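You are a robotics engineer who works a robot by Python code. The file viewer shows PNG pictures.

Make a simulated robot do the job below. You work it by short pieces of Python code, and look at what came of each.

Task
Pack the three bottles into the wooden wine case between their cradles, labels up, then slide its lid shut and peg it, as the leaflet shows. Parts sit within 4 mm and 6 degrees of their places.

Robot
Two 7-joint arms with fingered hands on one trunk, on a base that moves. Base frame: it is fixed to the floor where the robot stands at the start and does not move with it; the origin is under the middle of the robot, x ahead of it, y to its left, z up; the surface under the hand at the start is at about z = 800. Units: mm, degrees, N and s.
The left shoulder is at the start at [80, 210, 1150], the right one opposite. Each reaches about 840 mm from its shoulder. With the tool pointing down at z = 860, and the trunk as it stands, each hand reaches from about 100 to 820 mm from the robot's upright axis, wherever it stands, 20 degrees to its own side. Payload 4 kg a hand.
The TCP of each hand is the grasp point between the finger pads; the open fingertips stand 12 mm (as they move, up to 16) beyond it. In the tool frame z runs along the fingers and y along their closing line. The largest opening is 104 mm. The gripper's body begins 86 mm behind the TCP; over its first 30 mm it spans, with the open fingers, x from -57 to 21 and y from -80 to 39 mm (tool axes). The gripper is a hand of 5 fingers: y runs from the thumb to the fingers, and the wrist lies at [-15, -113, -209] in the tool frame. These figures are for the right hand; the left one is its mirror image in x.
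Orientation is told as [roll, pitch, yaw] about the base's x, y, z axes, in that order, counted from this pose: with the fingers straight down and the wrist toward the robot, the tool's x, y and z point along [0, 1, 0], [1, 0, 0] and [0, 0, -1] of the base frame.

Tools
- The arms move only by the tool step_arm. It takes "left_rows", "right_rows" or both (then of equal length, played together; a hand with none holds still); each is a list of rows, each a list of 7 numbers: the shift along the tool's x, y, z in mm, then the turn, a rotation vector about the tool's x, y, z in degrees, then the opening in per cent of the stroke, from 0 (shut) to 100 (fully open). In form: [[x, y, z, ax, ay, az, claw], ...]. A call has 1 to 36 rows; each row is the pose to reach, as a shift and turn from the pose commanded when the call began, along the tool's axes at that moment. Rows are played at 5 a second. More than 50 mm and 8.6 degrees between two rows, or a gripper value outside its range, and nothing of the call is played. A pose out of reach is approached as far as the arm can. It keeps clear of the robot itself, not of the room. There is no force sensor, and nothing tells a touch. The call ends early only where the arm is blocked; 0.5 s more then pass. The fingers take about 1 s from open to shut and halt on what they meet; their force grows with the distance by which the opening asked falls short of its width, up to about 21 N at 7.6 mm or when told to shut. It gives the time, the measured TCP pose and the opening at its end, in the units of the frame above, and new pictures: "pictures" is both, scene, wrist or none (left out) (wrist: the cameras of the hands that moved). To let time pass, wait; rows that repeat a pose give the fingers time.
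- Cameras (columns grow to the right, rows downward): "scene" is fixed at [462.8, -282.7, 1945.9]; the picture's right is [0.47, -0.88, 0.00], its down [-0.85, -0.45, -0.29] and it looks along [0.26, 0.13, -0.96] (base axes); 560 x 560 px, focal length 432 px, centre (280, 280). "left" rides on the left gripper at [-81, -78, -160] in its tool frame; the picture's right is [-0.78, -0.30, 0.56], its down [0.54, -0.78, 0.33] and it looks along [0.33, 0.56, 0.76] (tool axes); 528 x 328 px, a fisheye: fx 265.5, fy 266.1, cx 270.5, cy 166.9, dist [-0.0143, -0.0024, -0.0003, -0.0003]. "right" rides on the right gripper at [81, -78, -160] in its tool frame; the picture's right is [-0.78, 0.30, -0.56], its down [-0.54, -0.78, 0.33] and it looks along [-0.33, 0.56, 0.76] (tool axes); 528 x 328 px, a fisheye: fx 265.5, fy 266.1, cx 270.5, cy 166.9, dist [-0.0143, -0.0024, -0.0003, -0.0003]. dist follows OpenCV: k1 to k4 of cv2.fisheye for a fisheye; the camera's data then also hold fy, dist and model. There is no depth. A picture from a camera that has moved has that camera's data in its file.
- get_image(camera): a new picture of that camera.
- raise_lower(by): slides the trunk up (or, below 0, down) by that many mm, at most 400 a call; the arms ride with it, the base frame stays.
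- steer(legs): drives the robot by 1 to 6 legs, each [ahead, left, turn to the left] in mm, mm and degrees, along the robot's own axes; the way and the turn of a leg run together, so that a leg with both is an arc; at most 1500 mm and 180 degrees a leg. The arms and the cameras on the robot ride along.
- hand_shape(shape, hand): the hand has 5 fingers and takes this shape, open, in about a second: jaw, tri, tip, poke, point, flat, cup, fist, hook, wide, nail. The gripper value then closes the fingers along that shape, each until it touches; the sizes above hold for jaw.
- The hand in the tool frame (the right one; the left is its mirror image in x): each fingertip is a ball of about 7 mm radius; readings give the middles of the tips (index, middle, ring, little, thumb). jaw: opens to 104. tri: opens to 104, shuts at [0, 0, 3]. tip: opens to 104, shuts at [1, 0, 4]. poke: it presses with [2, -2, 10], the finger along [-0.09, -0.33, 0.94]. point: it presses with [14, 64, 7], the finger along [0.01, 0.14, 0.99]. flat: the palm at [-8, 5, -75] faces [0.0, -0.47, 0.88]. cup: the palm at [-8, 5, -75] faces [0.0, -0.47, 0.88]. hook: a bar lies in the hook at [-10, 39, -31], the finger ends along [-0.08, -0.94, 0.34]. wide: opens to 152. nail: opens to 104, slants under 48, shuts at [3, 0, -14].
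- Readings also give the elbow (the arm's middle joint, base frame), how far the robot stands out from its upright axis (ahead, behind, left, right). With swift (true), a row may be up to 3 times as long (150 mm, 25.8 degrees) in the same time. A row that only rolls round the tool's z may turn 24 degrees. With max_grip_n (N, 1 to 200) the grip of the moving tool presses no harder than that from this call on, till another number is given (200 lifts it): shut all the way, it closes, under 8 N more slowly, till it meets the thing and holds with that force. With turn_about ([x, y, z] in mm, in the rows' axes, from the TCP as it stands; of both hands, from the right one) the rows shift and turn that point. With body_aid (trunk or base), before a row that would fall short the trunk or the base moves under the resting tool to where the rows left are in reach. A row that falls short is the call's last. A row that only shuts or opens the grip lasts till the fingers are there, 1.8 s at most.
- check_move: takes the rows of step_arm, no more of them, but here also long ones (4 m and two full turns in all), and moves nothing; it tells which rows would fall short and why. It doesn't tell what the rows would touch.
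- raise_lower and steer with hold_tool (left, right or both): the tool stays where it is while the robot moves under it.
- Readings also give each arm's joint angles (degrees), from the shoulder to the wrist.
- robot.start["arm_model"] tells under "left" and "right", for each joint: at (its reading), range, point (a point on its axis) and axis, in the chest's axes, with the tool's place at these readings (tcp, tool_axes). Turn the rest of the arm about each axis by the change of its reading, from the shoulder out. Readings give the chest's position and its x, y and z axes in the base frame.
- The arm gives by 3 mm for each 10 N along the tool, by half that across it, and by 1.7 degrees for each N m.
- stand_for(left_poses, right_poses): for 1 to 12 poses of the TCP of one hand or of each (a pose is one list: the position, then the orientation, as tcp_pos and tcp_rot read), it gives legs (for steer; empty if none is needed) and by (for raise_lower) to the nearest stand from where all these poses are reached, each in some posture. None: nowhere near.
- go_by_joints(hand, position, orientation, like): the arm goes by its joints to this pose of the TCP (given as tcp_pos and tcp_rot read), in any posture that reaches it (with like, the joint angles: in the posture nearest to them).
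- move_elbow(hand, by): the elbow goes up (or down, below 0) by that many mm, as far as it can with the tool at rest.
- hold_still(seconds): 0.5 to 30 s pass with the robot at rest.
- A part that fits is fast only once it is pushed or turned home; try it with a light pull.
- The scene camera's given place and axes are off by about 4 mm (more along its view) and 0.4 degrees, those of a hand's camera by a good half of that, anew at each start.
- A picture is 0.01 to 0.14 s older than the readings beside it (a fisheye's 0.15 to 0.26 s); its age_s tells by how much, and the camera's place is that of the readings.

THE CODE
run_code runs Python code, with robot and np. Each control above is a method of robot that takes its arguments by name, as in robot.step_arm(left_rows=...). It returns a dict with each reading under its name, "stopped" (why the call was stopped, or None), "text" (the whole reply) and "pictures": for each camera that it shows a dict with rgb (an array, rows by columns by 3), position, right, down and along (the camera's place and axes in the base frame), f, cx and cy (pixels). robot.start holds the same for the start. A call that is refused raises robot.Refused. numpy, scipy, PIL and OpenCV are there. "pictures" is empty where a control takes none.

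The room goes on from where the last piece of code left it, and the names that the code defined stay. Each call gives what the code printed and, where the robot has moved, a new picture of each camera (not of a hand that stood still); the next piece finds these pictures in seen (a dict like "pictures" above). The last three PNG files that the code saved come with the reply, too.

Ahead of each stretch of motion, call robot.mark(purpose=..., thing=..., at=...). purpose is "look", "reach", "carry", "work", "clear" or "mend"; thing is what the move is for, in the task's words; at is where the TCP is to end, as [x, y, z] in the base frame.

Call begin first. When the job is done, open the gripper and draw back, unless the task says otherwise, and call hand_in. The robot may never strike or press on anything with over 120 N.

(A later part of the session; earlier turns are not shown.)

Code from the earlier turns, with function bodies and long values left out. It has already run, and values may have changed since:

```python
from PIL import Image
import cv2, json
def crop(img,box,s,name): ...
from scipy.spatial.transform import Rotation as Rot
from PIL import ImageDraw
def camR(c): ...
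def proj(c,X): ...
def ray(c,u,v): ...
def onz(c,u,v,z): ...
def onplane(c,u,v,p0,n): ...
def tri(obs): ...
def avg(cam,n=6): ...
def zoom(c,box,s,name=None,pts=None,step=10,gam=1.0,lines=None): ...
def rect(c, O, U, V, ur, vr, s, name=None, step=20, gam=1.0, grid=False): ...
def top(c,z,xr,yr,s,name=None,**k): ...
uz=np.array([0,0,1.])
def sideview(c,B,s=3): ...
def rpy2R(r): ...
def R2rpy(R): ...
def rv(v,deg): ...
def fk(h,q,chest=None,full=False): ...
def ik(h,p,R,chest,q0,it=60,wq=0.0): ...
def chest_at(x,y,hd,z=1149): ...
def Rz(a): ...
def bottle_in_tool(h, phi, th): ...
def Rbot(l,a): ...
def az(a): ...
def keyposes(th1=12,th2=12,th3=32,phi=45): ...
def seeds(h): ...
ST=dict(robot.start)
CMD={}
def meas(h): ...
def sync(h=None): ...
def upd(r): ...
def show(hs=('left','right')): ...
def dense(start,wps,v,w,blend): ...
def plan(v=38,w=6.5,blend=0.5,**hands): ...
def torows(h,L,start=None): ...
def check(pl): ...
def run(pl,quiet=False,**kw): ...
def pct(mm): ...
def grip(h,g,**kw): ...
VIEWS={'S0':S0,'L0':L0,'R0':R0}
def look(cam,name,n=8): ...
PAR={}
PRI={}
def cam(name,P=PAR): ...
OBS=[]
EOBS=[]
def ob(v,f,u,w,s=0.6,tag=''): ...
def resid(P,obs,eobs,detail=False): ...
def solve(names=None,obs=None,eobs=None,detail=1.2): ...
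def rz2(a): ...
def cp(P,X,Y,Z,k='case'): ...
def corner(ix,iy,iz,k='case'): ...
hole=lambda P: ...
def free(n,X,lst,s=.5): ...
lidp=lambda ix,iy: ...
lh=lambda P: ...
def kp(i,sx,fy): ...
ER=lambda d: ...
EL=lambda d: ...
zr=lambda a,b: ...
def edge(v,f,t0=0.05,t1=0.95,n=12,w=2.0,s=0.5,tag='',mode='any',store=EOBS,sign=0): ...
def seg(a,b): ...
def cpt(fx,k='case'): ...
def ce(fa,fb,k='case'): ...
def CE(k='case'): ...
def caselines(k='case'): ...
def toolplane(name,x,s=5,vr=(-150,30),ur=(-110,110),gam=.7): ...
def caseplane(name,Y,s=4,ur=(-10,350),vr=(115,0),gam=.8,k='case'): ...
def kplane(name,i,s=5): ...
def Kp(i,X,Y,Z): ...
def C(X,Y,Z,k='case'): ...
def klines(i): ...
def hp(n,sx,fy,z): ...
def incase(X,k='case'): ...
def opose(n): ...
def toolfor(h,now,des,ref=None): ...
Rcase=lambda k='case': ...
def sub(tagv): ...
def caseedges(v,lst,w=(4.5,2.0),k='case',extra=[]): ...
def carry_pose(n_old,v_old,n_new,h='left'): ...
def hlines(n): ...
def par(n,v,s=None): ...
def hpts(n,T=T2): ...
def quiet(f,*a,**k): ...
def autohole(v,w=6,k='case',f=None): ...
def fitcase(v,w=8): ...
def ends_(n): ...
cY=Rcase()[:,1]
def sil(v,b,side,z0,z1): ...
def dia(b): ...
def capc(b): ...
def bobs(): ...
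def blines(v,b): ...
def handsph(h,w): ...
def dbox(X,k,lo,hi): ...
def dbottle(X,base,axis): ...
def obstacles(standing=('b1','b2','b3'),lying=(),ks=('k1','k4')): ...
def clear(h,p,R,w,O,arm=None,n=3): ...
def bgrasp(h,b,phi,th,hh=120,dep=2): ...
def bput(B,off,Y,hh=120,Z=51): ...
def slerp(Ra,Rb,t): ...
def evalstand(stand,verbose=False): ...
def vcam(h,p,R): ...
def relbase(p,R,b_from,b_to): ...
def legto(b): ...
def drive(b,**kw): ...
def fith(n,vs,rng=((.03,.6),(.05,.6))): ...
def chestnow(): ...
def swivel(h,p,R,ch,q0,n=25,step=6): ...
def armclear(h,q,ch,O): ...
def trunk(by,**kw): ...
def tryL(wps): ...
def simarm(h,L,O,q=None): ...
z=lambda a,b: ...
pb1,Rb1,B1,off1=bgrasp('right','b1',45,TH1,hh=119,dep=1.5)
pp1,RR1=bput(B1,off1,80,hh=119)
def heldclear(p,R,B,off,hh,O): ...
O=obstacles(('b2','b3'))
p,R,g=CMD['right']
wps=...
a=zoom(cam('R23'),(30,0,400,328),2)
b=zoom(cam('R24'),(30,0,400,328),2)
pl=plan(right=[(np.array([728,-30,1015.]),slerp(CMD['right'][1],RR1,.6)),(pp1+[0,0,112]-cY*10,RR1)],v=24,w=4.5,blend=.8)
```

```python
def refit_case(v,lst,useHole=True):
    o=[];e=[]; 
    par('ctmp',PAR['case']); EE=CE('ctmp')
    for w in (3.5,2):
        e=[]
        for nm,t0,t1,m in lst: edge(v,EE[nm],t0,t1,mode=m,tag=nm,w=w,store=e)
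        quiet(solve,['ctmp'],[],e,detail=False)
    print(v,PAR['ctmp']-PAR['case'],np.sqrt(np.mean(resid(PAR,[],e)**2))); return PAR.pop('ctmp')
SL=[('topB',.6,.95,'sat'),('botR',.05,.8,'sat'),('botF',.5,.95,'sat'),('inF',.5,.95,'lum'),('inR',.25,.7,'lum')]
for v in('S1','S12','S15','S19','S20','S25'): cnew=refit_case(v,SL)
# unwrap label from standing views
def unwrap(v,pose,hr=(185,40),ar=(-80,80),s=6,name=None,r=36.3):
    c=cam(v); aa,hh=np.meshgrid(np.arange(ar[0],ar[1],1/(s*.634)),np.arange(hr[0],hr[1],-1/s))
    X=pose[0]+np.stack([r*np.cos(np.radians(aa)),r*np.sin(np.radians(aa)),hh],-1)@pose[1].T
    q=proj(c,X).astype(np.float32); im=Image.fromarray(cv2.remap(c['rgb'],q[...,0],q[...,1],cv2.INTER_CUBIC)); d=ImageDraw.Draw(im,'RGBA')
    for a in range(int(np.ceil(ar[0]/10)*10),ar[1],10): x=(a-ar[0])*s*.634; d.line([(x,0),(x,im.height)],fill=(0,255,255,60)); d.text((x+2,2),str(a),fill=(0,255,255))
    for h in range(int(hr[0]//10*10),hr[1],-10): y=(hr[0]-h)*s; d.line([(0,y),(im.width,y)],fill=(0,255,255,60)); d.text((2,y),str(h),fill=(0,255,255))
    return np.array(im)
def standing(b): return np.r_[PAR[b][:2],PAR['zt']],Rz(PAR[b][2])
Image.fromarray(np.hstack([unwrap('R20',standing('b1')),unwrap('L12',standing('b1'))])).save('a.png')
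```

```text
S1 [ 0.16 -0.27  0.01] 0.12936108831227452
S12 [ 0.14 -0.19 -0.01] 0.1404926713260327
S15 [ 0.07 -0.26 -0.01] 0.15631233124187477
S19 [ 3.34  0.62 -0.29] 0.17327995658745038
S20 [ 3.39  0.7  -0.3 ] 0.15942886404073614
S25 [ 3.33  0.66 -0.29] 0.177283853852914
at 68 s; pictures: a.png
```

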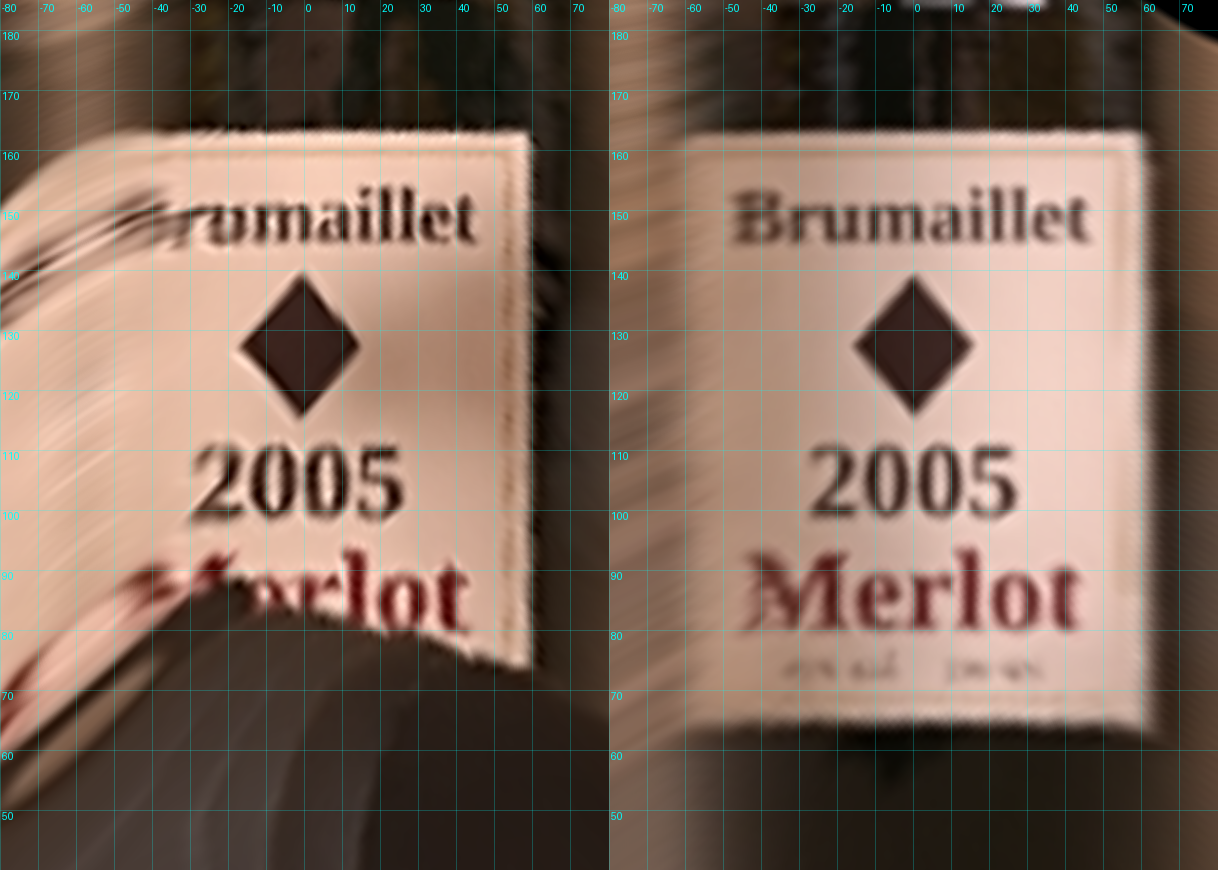

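```python
PAR['case_old']=PAR['case'].copy(); PRI['case_old']=PRI['case']
OBS_OLD=list(OBS); EOBS_OLD=list(EOBS)
PAR['case']=cnew-np.array([.13,-.24,0]); PRI['case']=(PAR['case'].copy(),np.array([2,2,.3]))
cX=Rcase()[:,0]; cY=Rcase()[:,1]
par('bp',[36.3,14.1,237,163.5,295],[.3,.4,2,.5,1.5])  # body r, neck r, foil edge, label top, height
BREF={}
def setb(n,pose): BREF[n]=(np.array(pose[0],float),np.array(pose[1])); par(n,np.zeros(6),[30,30,30,20,20,20])
def bpose(n,P=PAR):
    p,R=BREF[n]; q=P[n]; R2=R@Rot.from_rotvec(np.radians(q[3:])).as_matrix(); return p+R@[0,0,120.]+R@q[:3]-R2@[0,0,120.],R2
def bpt(n,r,a,h):
    def f(P):
        p,R=bpose(n,P); rr=r(P['bp']) if callable(r) else r; hh=h(P['bp']) if callable(h) else h
        return p+R@np.array([rr*np.cos(np.radians(a)),rr*np.sin(np.radians(a)),hh])
    return f
rB=lambda d:d[0]; rN=lambda d:d[1]
def bsil(v,n,r,side,h0,h1):
    cpos=cam(v)['position']
    def f(P):
        p,R=bpose(n,P); rr=r(P['bp']) if callable(r) else r; d=R.T@(cpos-p); a=np.arctan2(d[1],d[0])+side*np.arccos(rr/np.hypot(d[0],d[1]))
        q=np.array([rr*np.cos(a),rr*np.sin(a),0]); return p+R@(q+[0,0,h0]),p+R@(q+[0,0,h1])
    return f
def camaz(v,n):
    p,R=bpose(n); d=R.T@(cam(v)['position']-p); return np.degrees(np.arctan2(d[1],d[0]))
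def bottle_edges(v,n,w,body=((1,150,180),(-1,165,180)),ring=(-40,40),neck=True,lab=True,store=None,labedge=((60,140,160),)):
    a0=camaz(v,n)
    if neck:
        for s in(1,-1): edge(v,bsil(v,n,rN,s,241,276),0,1,n=8,w=w,tag='neck%d'%s,s=.4,store=store)
        for a in (-50,-30,30,50): edge(v,seg(bpt(n,rN,a0+a-6,lambda d:d[2]),bpt(n,rN,a0+a+6,lambda d:d[2])),.2,.8,n=2,w=w,tag='foil',s=.7,store=store)
    for s,h0,h1 in body: edge(v,bsil(v,n,rB,s,h0,h1),0,1,n=5,w=w,tag='body%d'%s,s=.8,store=store)
    if lab:
        for a in np.arange(max(-50,a0+ring[0]),min(52,a0+ring[1]),14): edge(v,seg(bpt(n,rB,a-3,lambda d:d[3]),bpt(n,rB,a+3,lambda d:d[3])),.2,.8,n=2,w=w,tag='labtop',s=.5,store=store)
        for a,h0,h1 in labedge: edge(v,seg(bpt(n,rB,a,h0),bpt(n,rB,a,h1)),0,1,n=4,w=w,tag='labedge',s=.7,store=store)
def bl(v,n):
    L=[bsil(v,n,rN,s,237,295)(PAR) for s in(1,-1)]+[bsil(v,n,rB,s,0,183)(PAR) for s in(1,-1)]
    for r,h in((rN,237),(rN,295),(rB,163.5),(rB,0),(rB,64.5)):
        a0=camaz(v,n); A=np.linspace(-80,80,9)+a0 if h>0 and h<290 else np.linspace(-180,180,19)
        L+=[(bpt(n,r,a,h)(PAR),bpt(n,r,b,h)(PAR)) for a,b in zip(A[:-1],A[1:])]
    D=[(0,139.5),(16,127.5),(0,115.5),(-16,127.5),(0,139.5)]
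    L+=[(bpt(n,rB,*a)(PAR),bpt(n,rB,*b)(PAR)) for a,b in zip(D[:-1],D[1:])]
    return L
# calibrate on standing bottle in R22
setb('q22',standing('b1'))
if 'v_R22' not in PAR: par('v_R22',np.zeros(6))
z=lambda a,b:(30+a/3.6,b/3.6)
o=[('R22',bpt('q22',rB,60,163.5),np.array(z(848,578)),.6,'lc'),('R22',bpt('q22',rB,0,139.5),np.array(z(823,846)),.5,'dt'),('R22',bpt('q22',rB,-16,127.5),np.array(z(822,907)),.5,'dl'),('R22',bpt('q22',rB,16,127.5),np.array(z(907,837)),.7,'dr')]
solve(['q22'],o,[])
for w in (6,3,2):
    e=[]; bottle_edges('R22','q22',w,store=e); SD=solve(['q22']+(['bp'] if w==2 else []),o,e,detail=(w==2 and .5))
print(PAR['q22'],SD['q22'],PAR['bp'])
zoom(cam('R22'),(30,0,400,328),3.6,'a.png',gam=.8,lines=bl('R22','q22'))
```

```text
rms 0.2240564345142422
rms 0.4547394870434857
rms 0.48509390014938214
R22 lc [-0.58 -0.52]
R22 dr [ 0.5  -0.33]
R22 neck1 edge mean 0.01 sd 0.29 n 8
R22 neck-1 edge mean -0.00 sd 0.17 n 8
R22 foil edge mean 0.01 sd 0.15 n 2
R22 foil edge mean 0.19 sd 0.10 n 2
R22 foil edge mean -0.11 sd 0.20 n 2
R22 foil edge mean -0.12 sd 0.00 n 2
R22 body1 edge mean -0.40 sd 0.63 n 5
R22 body-1 edge mean -0.09 sd 0.04 n 5
R22 labtop edge mean 0.14 sd 0.00 n 2
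R22 labtop edge mean -0.04 sd 0.05 n 2
R22 labtop edge mean -0.05 sd 0.05 n 2
R22 labtop edge mean -0.11 sd 0.00 n 2
R22 labtop edge mean -0.00 sd 0.00 n 2
R22 labtop edge mean 0.01 sd 0.00 n 2
R22 labedge edge mean 0.39 sd 0.08 n 4
rms 0.4143147722537299
[-1.7  -0.3  -0.22 -0.    0.02  0.02] [1.03 0.38 0.84 0.24 0.77 0.49] [ 36.34  14.22 237.91 163.76 295.  ]
at 68 s; pictures: a.png
```

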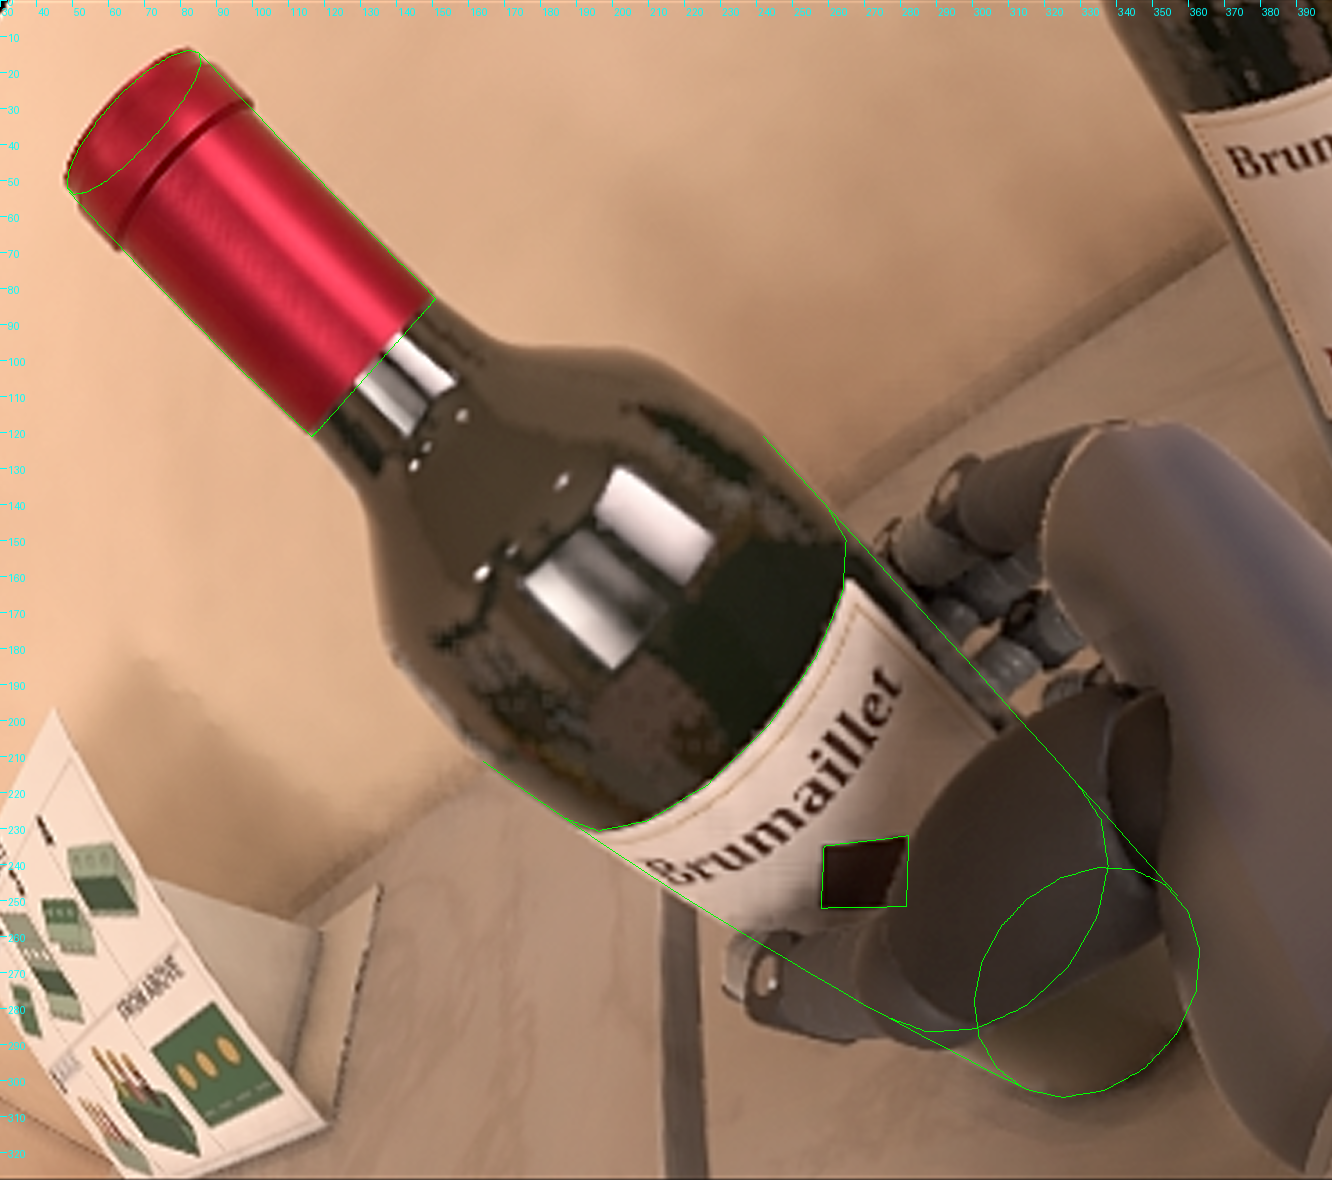

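```python
def carry_b(n_old,v_old,n_new,v_new):
    p0,R0_=VIEWS[v_old]['tool']; p1,R1_=VIEWS[v_new]['tool']; o=bpose(n_old); Q=R1_@R0_.T
    setb(n_new,(p1+Q@(o[0]-p0),Q@o[1]))
def bend(v,n,side,h): return lambda P: bsil(v,n,rN,side,h,h+1)(P)[0]
def breport(n):
    p,R=bpose(n); Rr_=Rcase().T@R
    print(n,'base',incase(p),'h120',incase(p+R[:,2]*120),'top',incase(p+R[:,2]*295),'label roll %.1f'%np.degrees(np.arctan2(Rr_[1,0],Rr_[2,0])))
z=lambda a,b:(20+a/3,b/3)
ob('R25',corner(1,1,1),*z(23,222),.7,'BL'); ob('R25',corner(0,-1,1),*z(1231,421),.8,'FR'); ob('R25',lh,*z(1335,109),.5,'lidhole')
caseedges('R25',[('topL',.55,.95,'sat'),('topB',.03,.15,'sat'),('topR',.15,.45,'sat')],w=(4,2))
carry_b('q22','R22','q25','R25')
O_=lambda v,f,uv,s,t:(v,f,np.array(uv,float),s,t)
o=[O_('R25',bpt('q25',rB,60,163.7),z(795,487),.6,'lc'),O_('R25',bpt('q25',rB,0,139.5),z(745,702),.5,'dt'),O_('R25',bpt('q25',rB,-16,127.5),z(729,750),.5,'dl'),
   O_('R25',bend('R25','q25',-1,237.9),z(353,300),1,'f-'),O_('R25',bend('R25','q25',1,237.9),z(473,199),1,'f+')]
solve(['q25'],o,[])
for w in (5,3,2):
    e=[]; bottle_edges('R25','q25',w,store=e,body=((-1,165,180),)); SD=quiet(solve,['q25'],o,e)
breport('q25'); print(SD['q25'])
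zoom(cam('R25'),(30,0,400,328),3.6,'a.png',gam=.8,lines=bl('R25','q25'))
zoom(cam('S25'),(180,170,340,340),7,'b.png',gam=.7,lines=bl('S25','q25'))
```

```text
rms 0.7569595378825323
R25 FR [ 1.25 -2.62]
R25 lidhole [-1.73  0.42]
R25 topL edge mean -0.03 sd 0.06 n 12
R25 topB edge mean 0.02 sd 0.04 n 12
R25 topR edge mean 0.03 sd 0.08 n 12
rms 0.7411440246302039
R25 [ 0.64 -0.05 -1.09  0.37 -0.2   0.15]
R25 f+ [ 1.44 -0.68]
rms 0.620954326311911
q25 base [ 15.97  78.94 160.31] h120 [135.33  67.03 163.97] top [309.38  49.66 169.31] label roll 3.8
[0.65 0.33 0.22 0.17 0.55 0.65]
at 68 s; pictures: a.png, b.png
```

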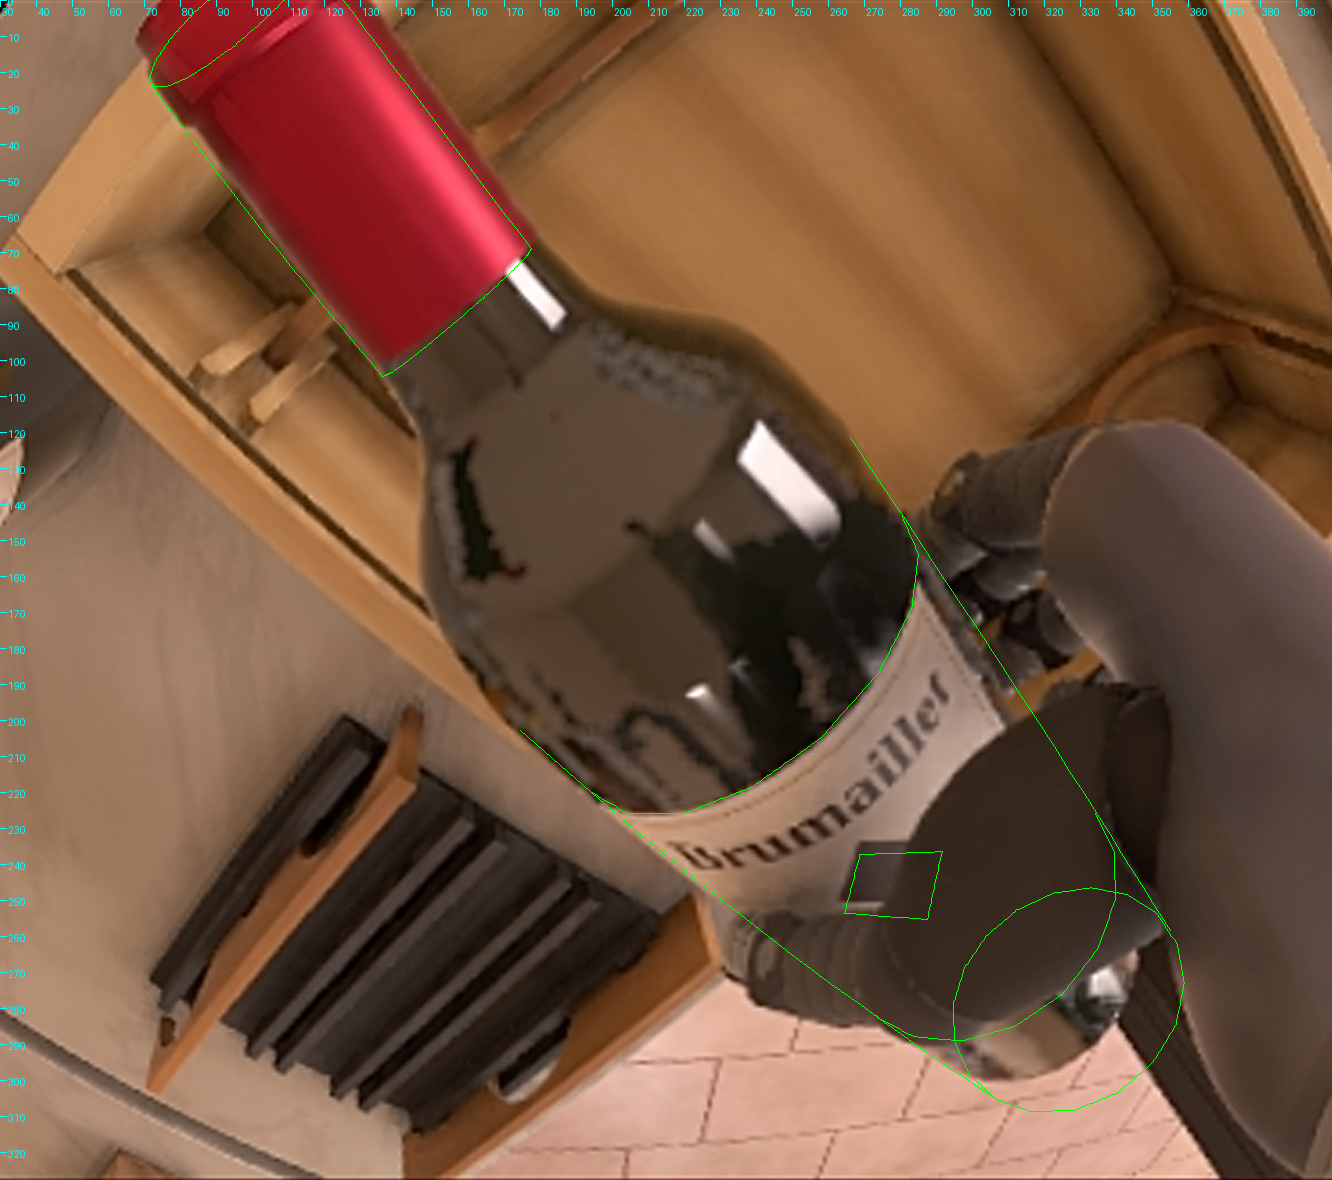

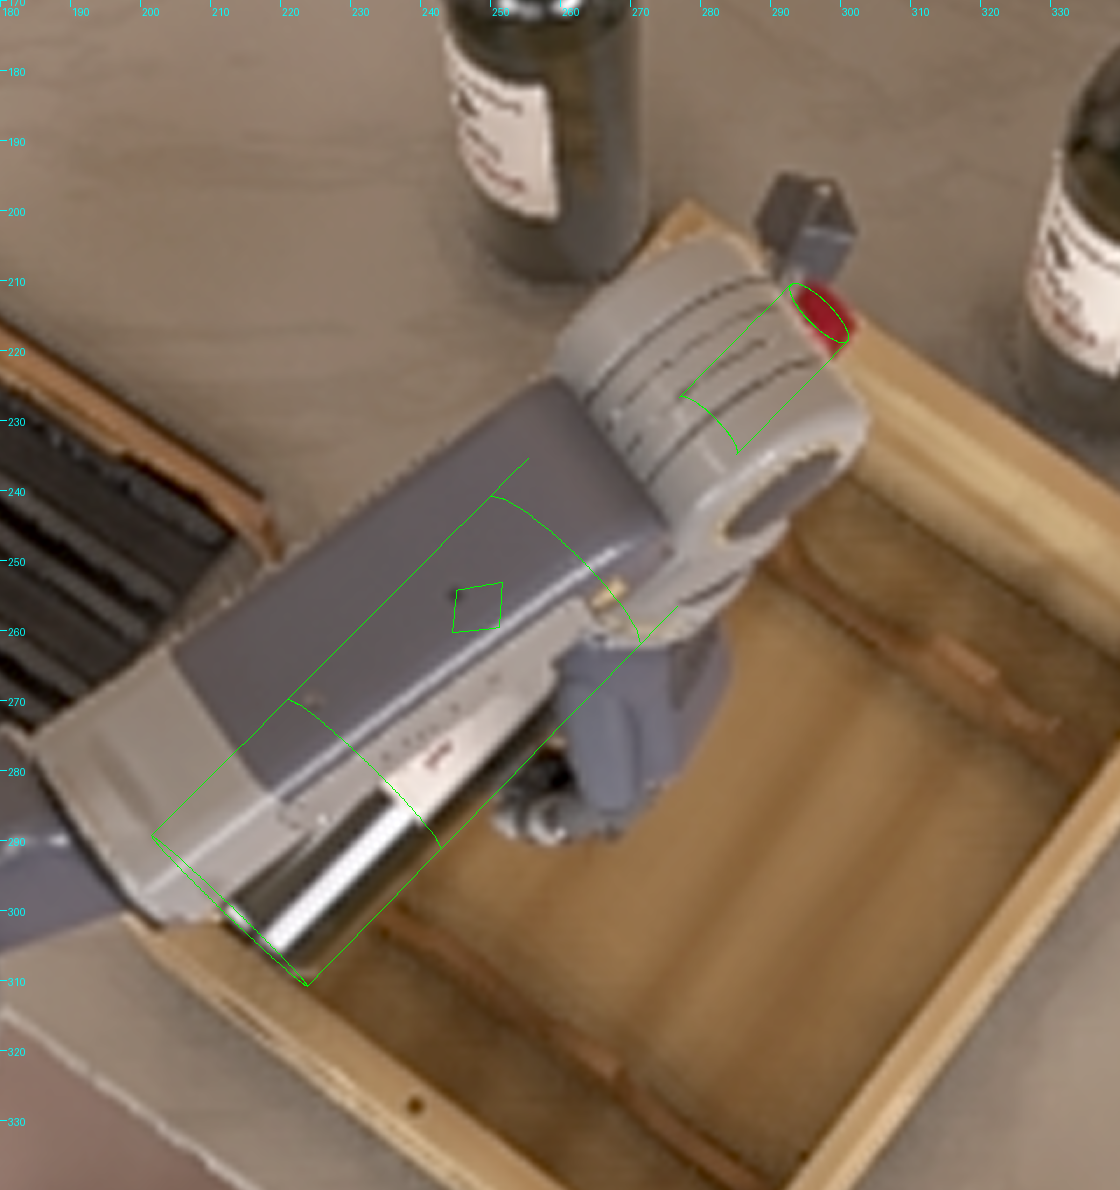

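```python
_edge0=edge
def edge(v,f,t0=0.05,t1=0.95,n=12,w=2.0,s=0.5,tag='',mode='any',store=None,sign=0):
    store=EOBS if store is None else store
    if mode=='red':
        old=VIEWS[v]['rgb']; x=old.astype(float); m=np.clip(((x[...,0]-x[...,1])/(x[...,0]+x[...,1]+20)-.22)/.25,0,1)
        VIEWS[v]['rgb']=np.repeat((m*255)[...,None],3,2).astype(np.uint8)
        try: _edge0(v,f,t0,t1,n,w,s,tag,'lum',store,sign)
        finally: VIEWS[v]['rgb']=old
    else: _edge0(v,f,t0,t1,n,w,s,tag,mode,store,sign)
def ringe(v,n,r,h,angs,w,s,tag,store,mode='any'):
    for a in angs: edge(v,seg(bpt(n,r,a-4,h),bpt(n,r,a+4,h)),.2,.8,n=2,w=w,tag=tag,s=s,store=store,mode=mode)
def neck_edges(v,n,w,store,h1=276,sides=(1,-1)):
    a0=camaz(v,n)
    for s in sides: edge(v,bsil(v,n,rN,s,241,h1),0,1,n=8,w=w,tag='neck%d'%s,s=.4,store=store,mode='red')
    ringe(v,n,rN,lambda d:d[2],[a0+a for a in(-50,-25,0,25,50)],w,.7,'foil',store,'red')
def ptring(v,n,r,h,uv,s,tag):
    A=np.arange(-180,180,2); q=proj(cam(v),np.array([bpt(n,r,a,h)(PAR) for a in A])); a=A[np.linalg.norm(q-uv,axis=1).argmin()]
    c0=dict(cam(v)); c0['right'],c0['down'],c0['along']=np.eye(3)
    return (v,seg(bpt(n,r,a-2,h),bpt(n,r,a+2,h)),np.array([uv]),np.array([ray(c0,*uv)]),s,tag)
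PAR['q25'][:]=0; solve(['q25'],o,[])
z=lambda a,b:np.array((30+a/3.6,b/3.6)); zs=lambda a,b:np.array((180+a/7,170+b/7))
for w in (5,3,2):
    e=[]; neck_edges('R25','q25',w,e); bottle_edges('R25','q25',w,store=e,body=(),neck=False)
    e+=[ptring('R25','q25',35,2,z(*p),1.,'base') for p in [(1020,1079),(1070,1065),(1105,1040),(1130,995)]]
    e+=[ptring('S25','q25',14,295,zs(*p),.5,'tip') for p in [(822,287),(843,303),(854,322)]]
    e+=[ptring('S25','q25',36.3,64.5,zs(*p),.5,'labbot') for p in [(392,798),(415,820)]]
    edge('S25',bsil('S25','q25',rB,1,10,110),0,1,n=8,w=w,tag='sbody',store=e)
    SD=solve(['q25'],o,e,detail=(w==2 and 1))
breport('q25'); print(SD['q25'])
zoom(cam('R25'),(30,0,400,328),3.6,'a.png',gam=.8,lines=bl('R25','q25'))
zoom(cam('S25'),(180,170,340,340),7,'b.png',gam=.7,lines=bl('S25','q25'))
```

```text
R25 f+ [ 1.44 -0.68]
rms 0.620954326311911
rms 0.7917499840713254
rms 0.7821412382337687
R25 f- [-2.29  1.03]
R25 f+ [ 1.43 -0.93]
R25 neck1 edge mean -0.43 sd 0.25 n 8
R25 neck-1 edge mean 0.31 sd 0.15 n 8
R25 foil edge mean -0.50 sd 0.00 n 2
R25 foil edge mean -0.21 sd 0.00 n 2
R25 foil edge mean -0.10 sd 0.00 n 2
R25 foil edge mean 0.25 sd 0.05 n 2
R25 foil edge mean 0.25 sd 0.05 n 2
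R25 labtop edge mean 0.46 sd 0.05 n 2
R25 labtop edge mean 0.16 sd 0.15 n 2
R25 labtop edge mean 0.10 sd 0.00 n 2
R25 labtop edge mean -0.01 sd 0.00 n 2
R25 labtop edge mean -0.01 sd 0.00 n 2
R25 labtop edge mean 0.08 sd 0.00 n 2
R25 labedge edge mean 0.75 sd 0.30 n 4
R25 base edge mean -1.11 sd 0.00 n 1
R25 base edge mean -0.57 sd 0.00 n 1
R25 base edge mean 0.12 sd 0.00 n 1
R25 base edge mean -0.23 sd 0.00 n 1
S25 tip edge mean -0.26 sd 0.00 n 1
S25 tip edge mean -0.64 sd 0.00 n 1
S25 tip edge mean -0.22 sd 0.00 n 1
S25 labbot edge mean 0.00 sd 0.00 n 1
S25 labbot edge mean -0.17 sd 0.00 n 1
S25 sbody edge mean -0.69 sd 0.14 n 8
rms 0.768057809351124
q25 base [ 18.72  85.14 146.99] h120 [136.99  69.09 159.45] top [309.46  45.68 177.62] label roll 1.2
[0.22 0.26 0.15 0.1  0.19 0.53]
at 68 s; pictures: a.png, b.png
```

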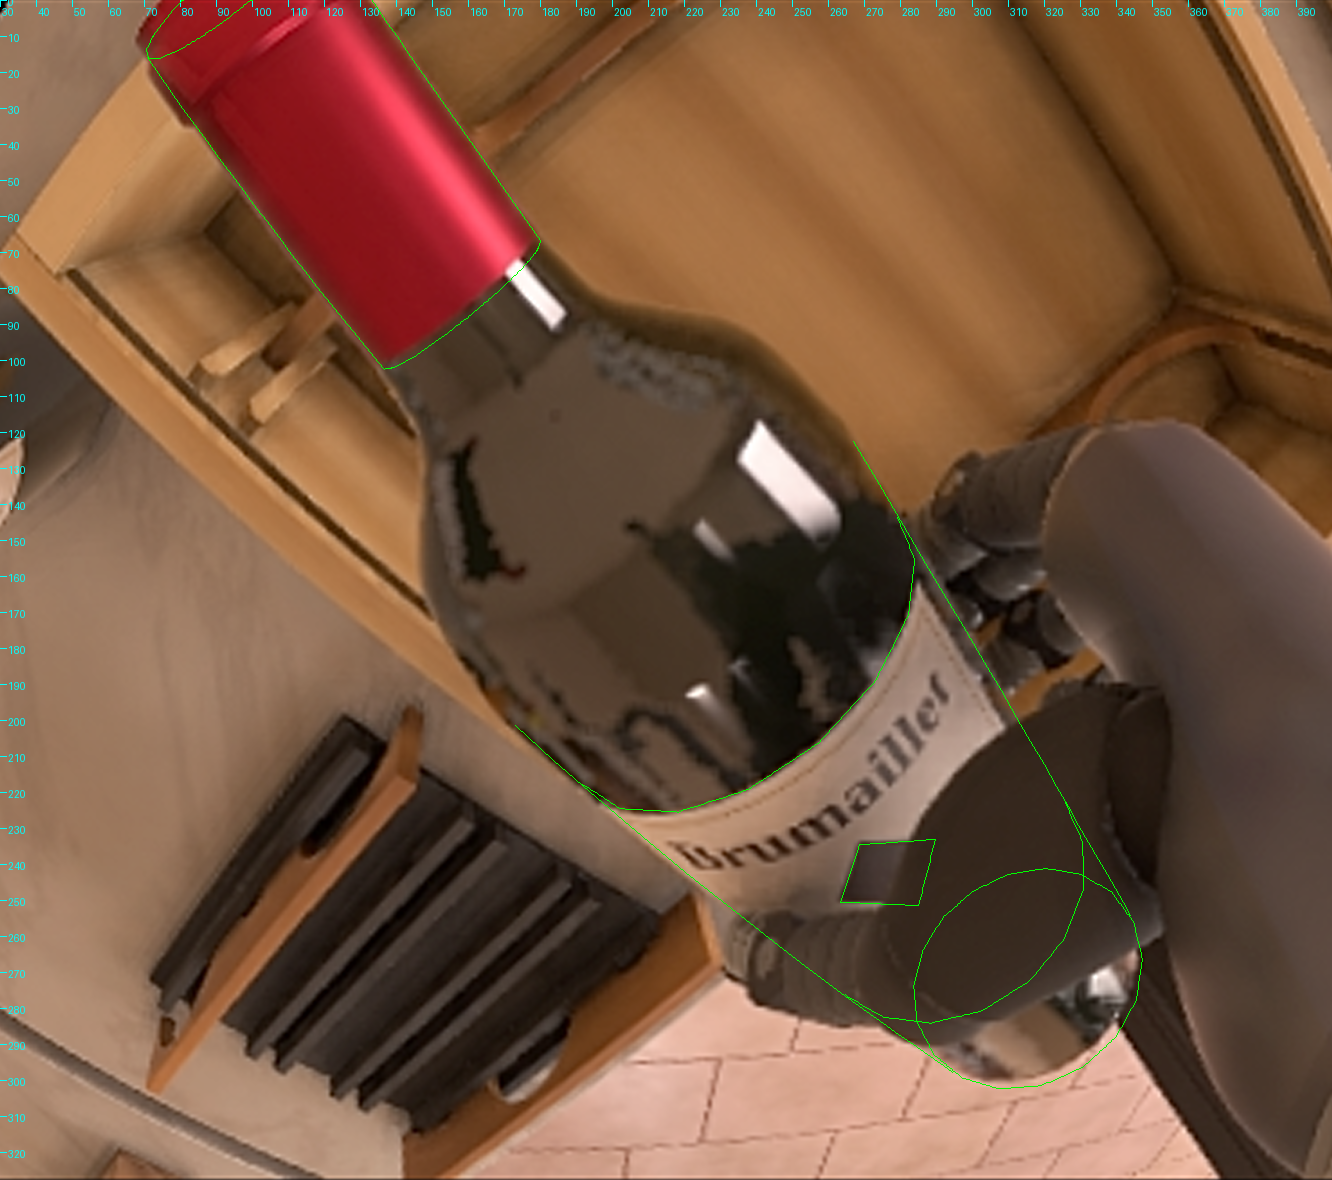

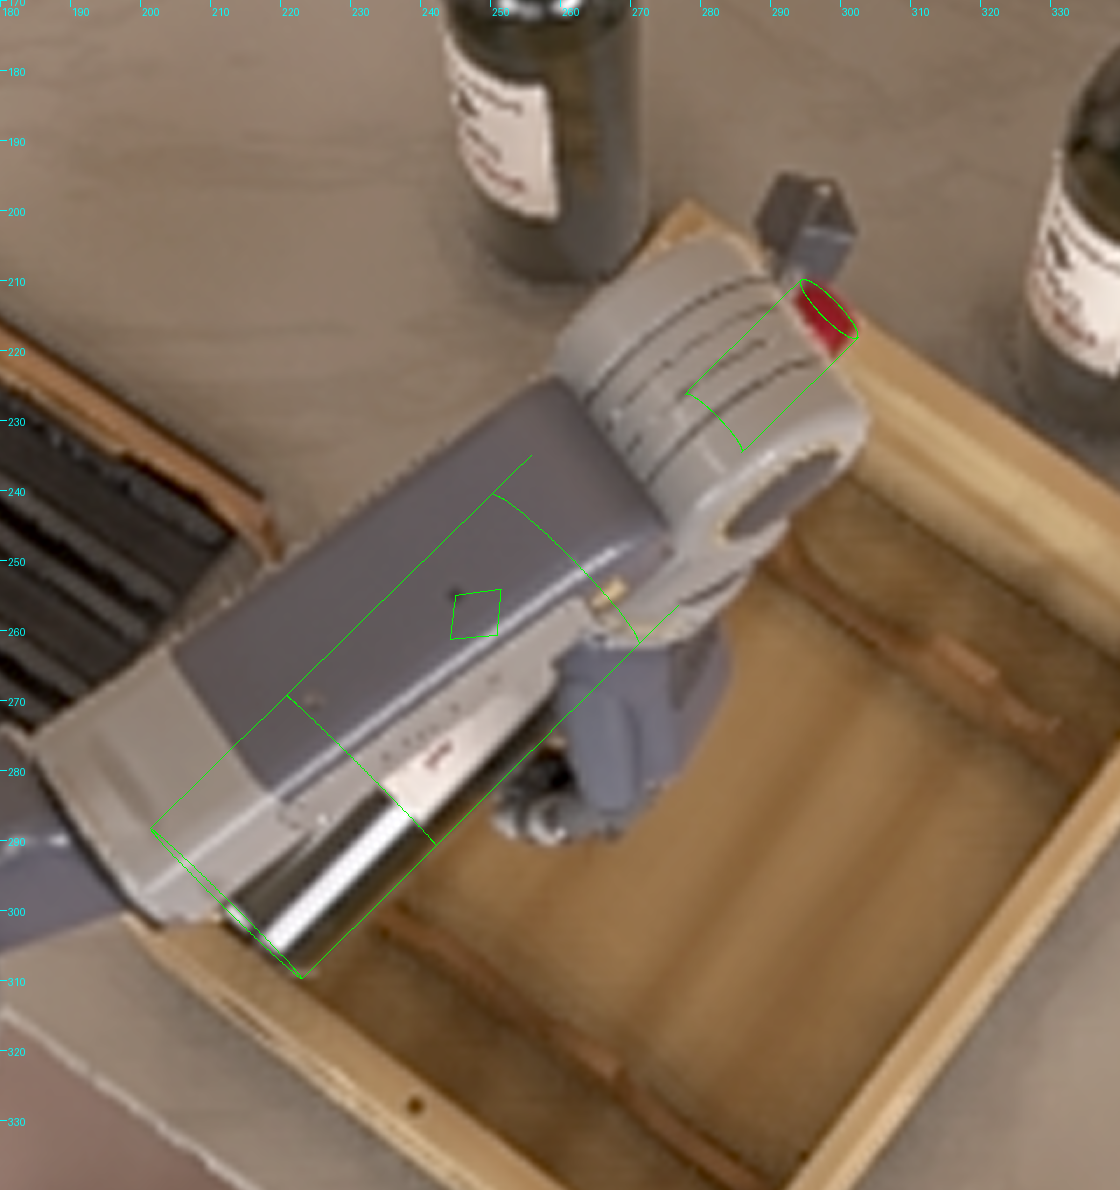

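```python
def bdes(Y,Z,dX=0,roll=0,pitch=0):
    s=1 if abs(Y)>30 else -1
    R=rv(cY,pitch)@rv(cX,-roll)@Rbot(uz,s*cX); mid=C(171+dX,Y,Z); return mid-R[:,2]*147.5,R
b25=bpose('q25')
a=toolfor('right',b25,bdes(73,148)); f=toolfor('right',b25,bdes(80,51))
print(a[0],R2rpy(a[1]),f[0])
O=obstacles(('b2','b3'))
print(clear('right',f[0],f[1],67,O),clear('right',f[0],f[1],78,O))
pl=plan(right=[(a[0],a[1],0,10)],w=2.5,blend=.6); check(pl)
check(plan(right=[(a[0],a[1],0,10),(f[0],f[1],0,15),(f[0]-f[1][:,2]*80,f[1],0,15)],w=2.5,blend=.6))
```

```text
[734.8  -56.83 954.33] [-25.42  45.89 -97.25] [735.93 -49.92 857.33]
[(6.9, 'wallL', 20), (8.2, 'floor', 0), (14.7, 'table', 0)] [(3.1, 'wallL', 20), (4.3, 'floor', 0), (10.8, 'table', 0)]
7 rows: every row is in reach
right fingertips at the last pose, as now bent (base frame): [[734.0, -82.0, 919.0], [718.0, -87.0, 922.0], [704.0, -91.0, 932.0], [695.0, -99.0, 947.0], [737.0, -29.0, 979.0]]
19 rows: every row is in reach
right fingertips at the last pose, as now bent (base frame): [[763.0, -131.0, 872.0], [747.0, -136.0, 876.0], [733.0, -140.0, 885.0], [724.0, -148.0, 900.0], [766.0, -78.0, 932.0]]
at 68 s; pictures: scene
```

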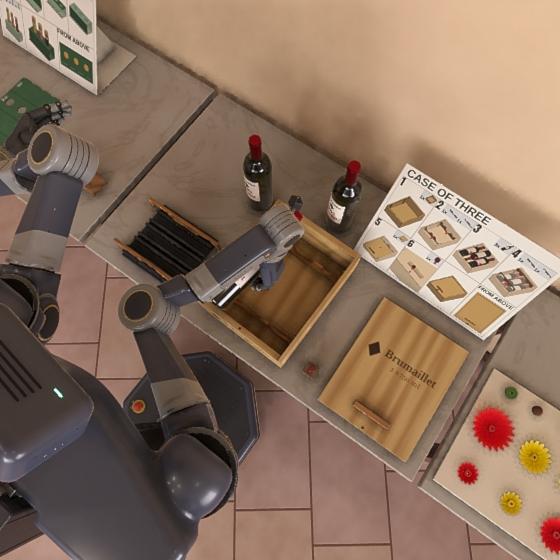

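```python
run(pl); print(ST['right_fingertips'])
R26=look('right','R26'); S26=look('scene','S26')
carry_b('q25','R25','q26','R26')
zoom(cam('R26'),(30,0,440,328),3.6,'a.png',gam=.8,lines=bl('R26','q26'))
zoom(cam('S26'),(180,170,340,340),7,'b.png',gam=.7,lines=bl('S26','q26'))
```

```text
t 69.8 stopped None base [272.7, 7.0, -8.7] chest [276.6, 5.4, 1186.6]
right [733.4 -55.6 955.1] [-24.8, 46.0, -97.1] w 62.5 | meas-cmd [-1.4   1.23  0.77] [ 0.06 -0.44 -0.3 ] 
   q [-51.6, 89.1, 91.5, 65.5, -88.9, -108.6, 58.0] elbow [524.6, 5.8, 1179.4]
[[5.2, 43.1, 4.2], [-9.8, 44.7, 3.9], [-27.4, 42.0, -0.1], [-41.2, 38.4, -11.5], [-0.4, -37.3, 2.8]]
at 70 s; pictures: scene, right, a.png, b.png
```

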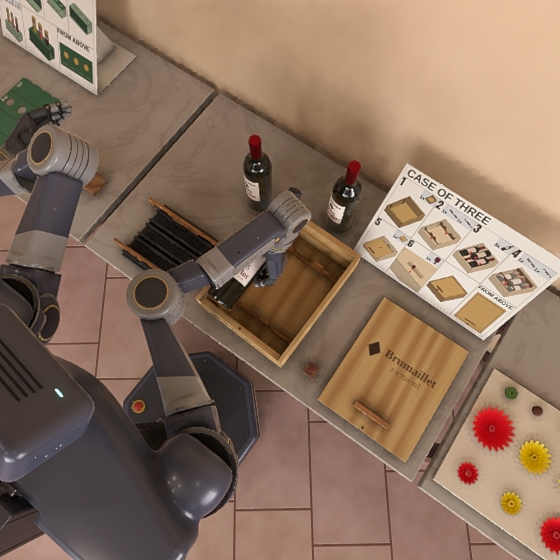

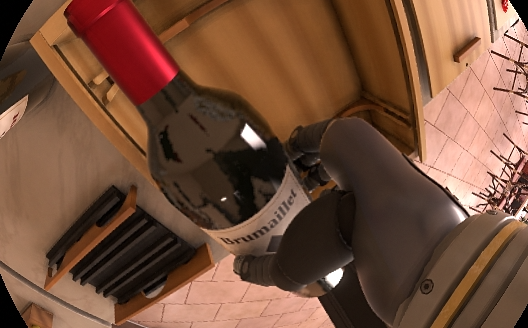

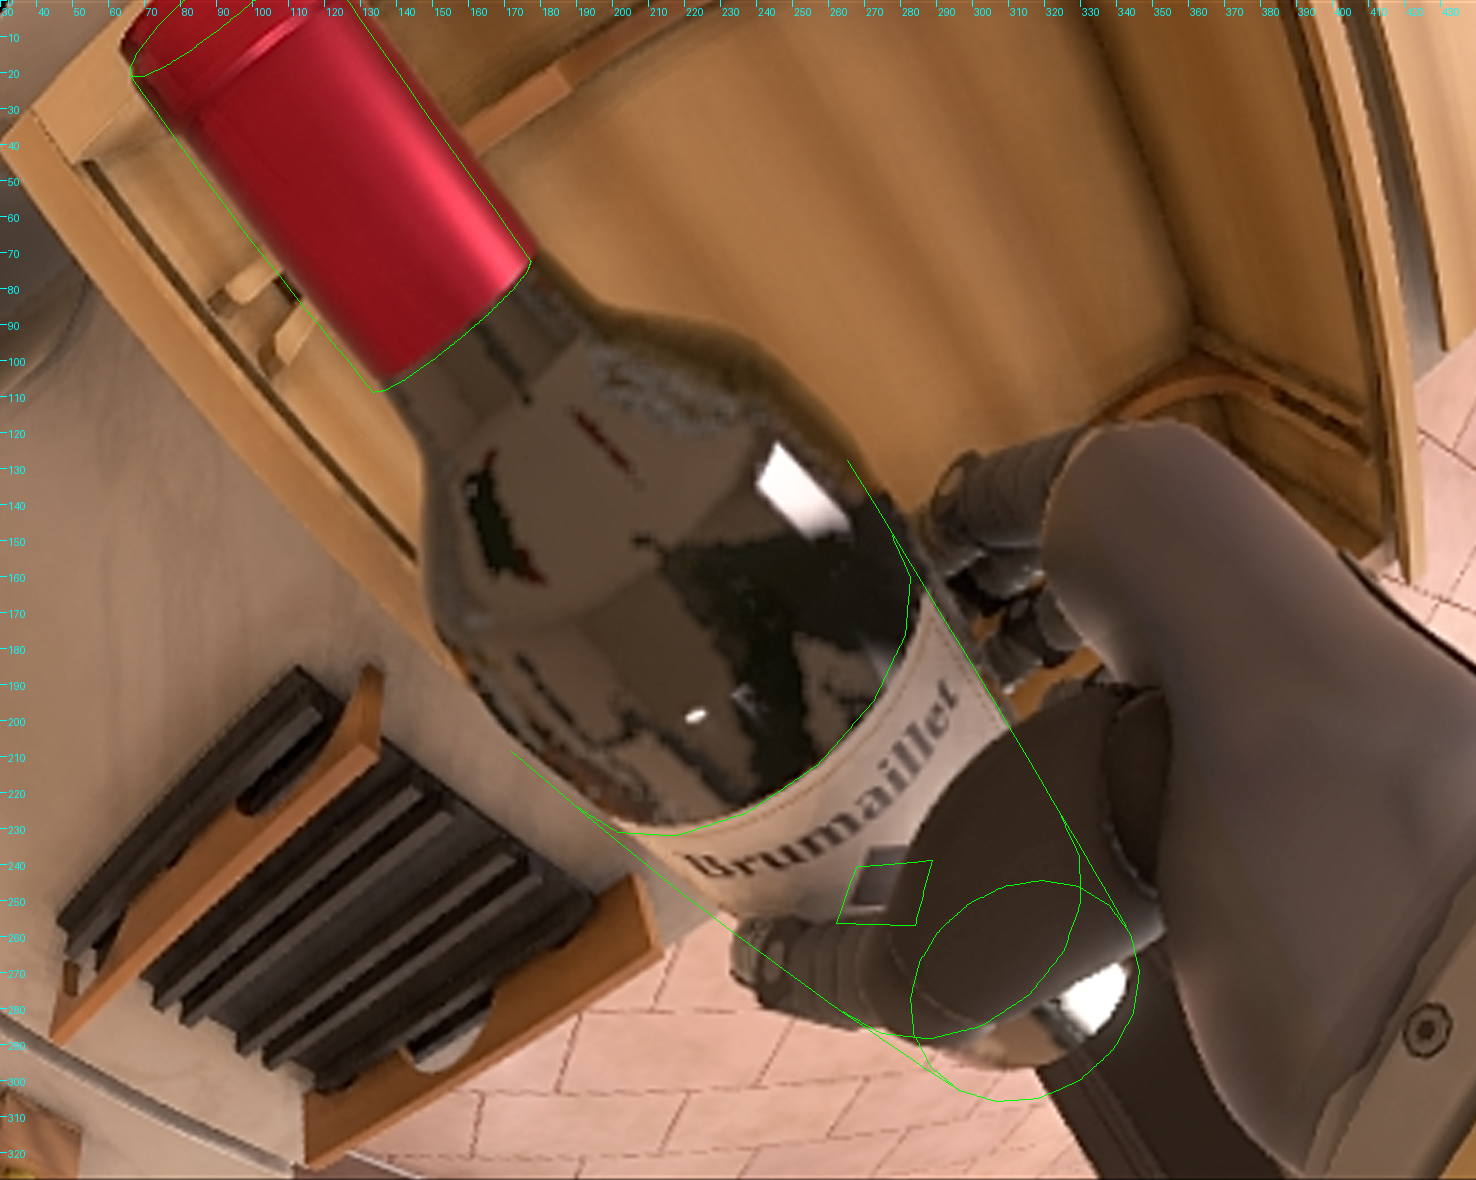

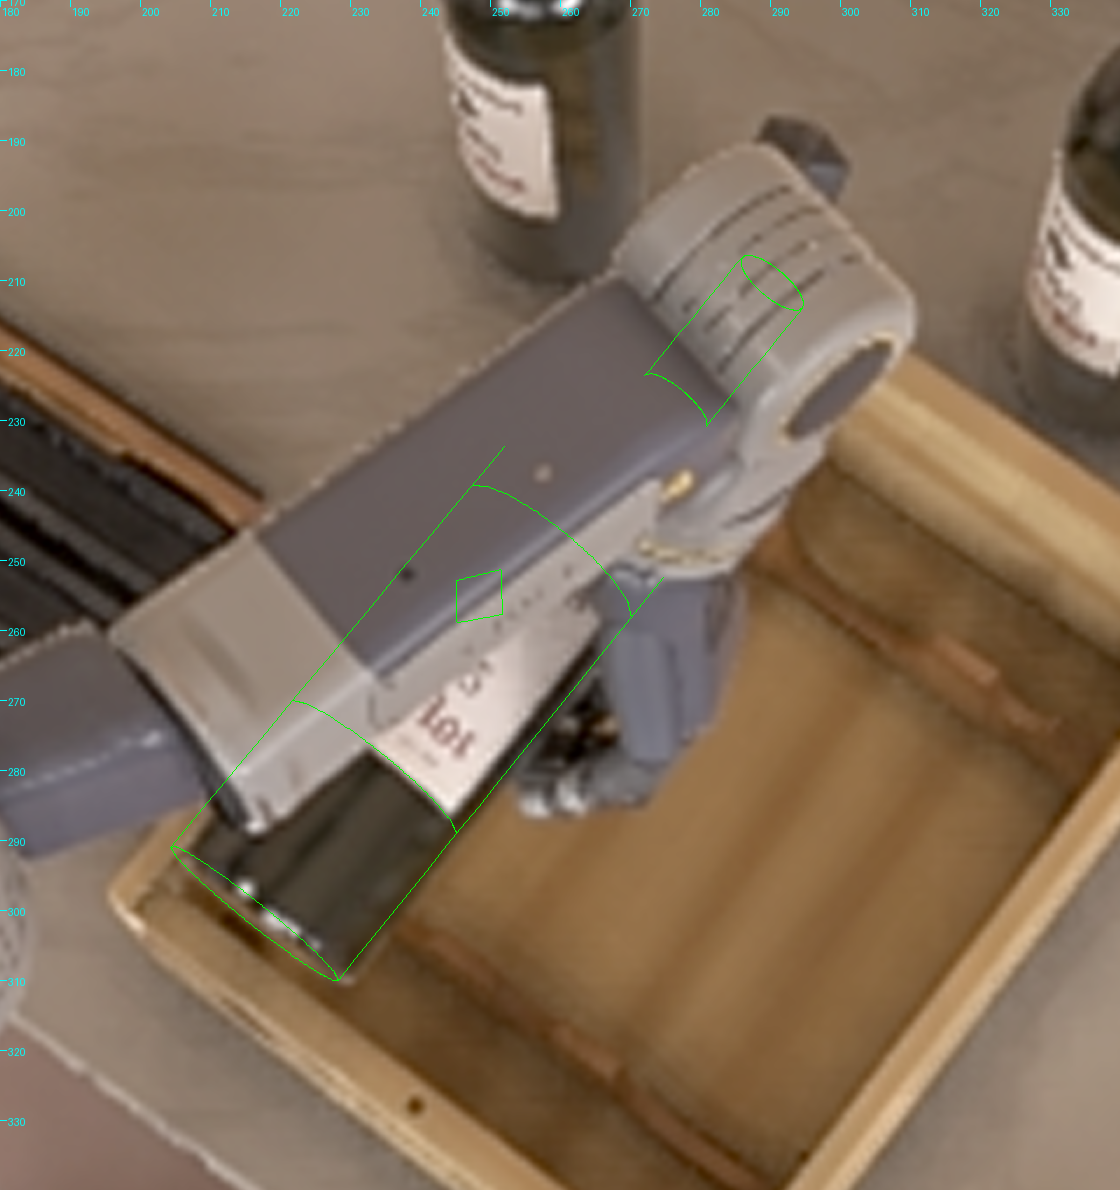

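```python
z=lambda a,b:np.array((30+a/3.6,b/3.6))
ob('R26',corner(0,-1,1),*z(1424,581),1.0,'FR')
caseedges('R26',[('topL',.55,.95,'sat'),('topB',.02,.12,'sat'),('topR',.05,.25,'sat')],w=(5,2))
o=[O_('R26',bpt('q26',rB,60,163.7),z(929,591),.6,'lc'),O_('R26',bpt('q26',rB,0,139.5),z(869,846),.5,'dt'),O_('R26',bpt('q26',rB,-16,127.5),z(852,905),.5,'dl')]
for w in (6,4,2):
    e=[]; neck_edges('R26','q26',w,e); bottle_edges('R26','q26',w,store=e,body=((-1,168,180),),neck=False)
    e+=[ptring('R26','q26',35,2,z(*p),1.,'base') for p in [(1005,1068),(1060,1058),(1100,1028),(1126,985)]]
    e+=[ptring('S26','q26',36.3,64.5,zs(*p),.5,'labbot') for p in [(385,755),(415,780),(440,803)]]
    edge('S26',bsil('S26','q26',rB,1,10,110),0,1,n=8,w=min(w,3),tag='sbody',store=e)
    SD=solve(['q26'],o,e,detail=False)
breport('q26')
zoom(cam('R26'),(30,0,440,328),3.6,'a.png',gam=.8,lines=bl('R26','q26'))
```

```text
rms 0.4801610532831186
R26 FR [ 0.8  -1.15]
R26 topL edge mean 0.11 sd 0.17 n 11
R26 topB edge mean 0.05 sd 0.07 n 12
R26 topR edge mean -0.05 sd 0.10 n 12
rms 0.470863302626297
R26 [ 1.5   0.55  1.72 -0.01 -0.08  0.18]
rms 1.1097301164200915
rms 0.7978901996792327
rms 0.7795135043978788
q26 base [ 23.74  72.09 143.84] h120 [143.64  73.11 148.62] top [318.49  74.6  155.59] label roll -1.8
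at 70 s; pictures: a.png
```

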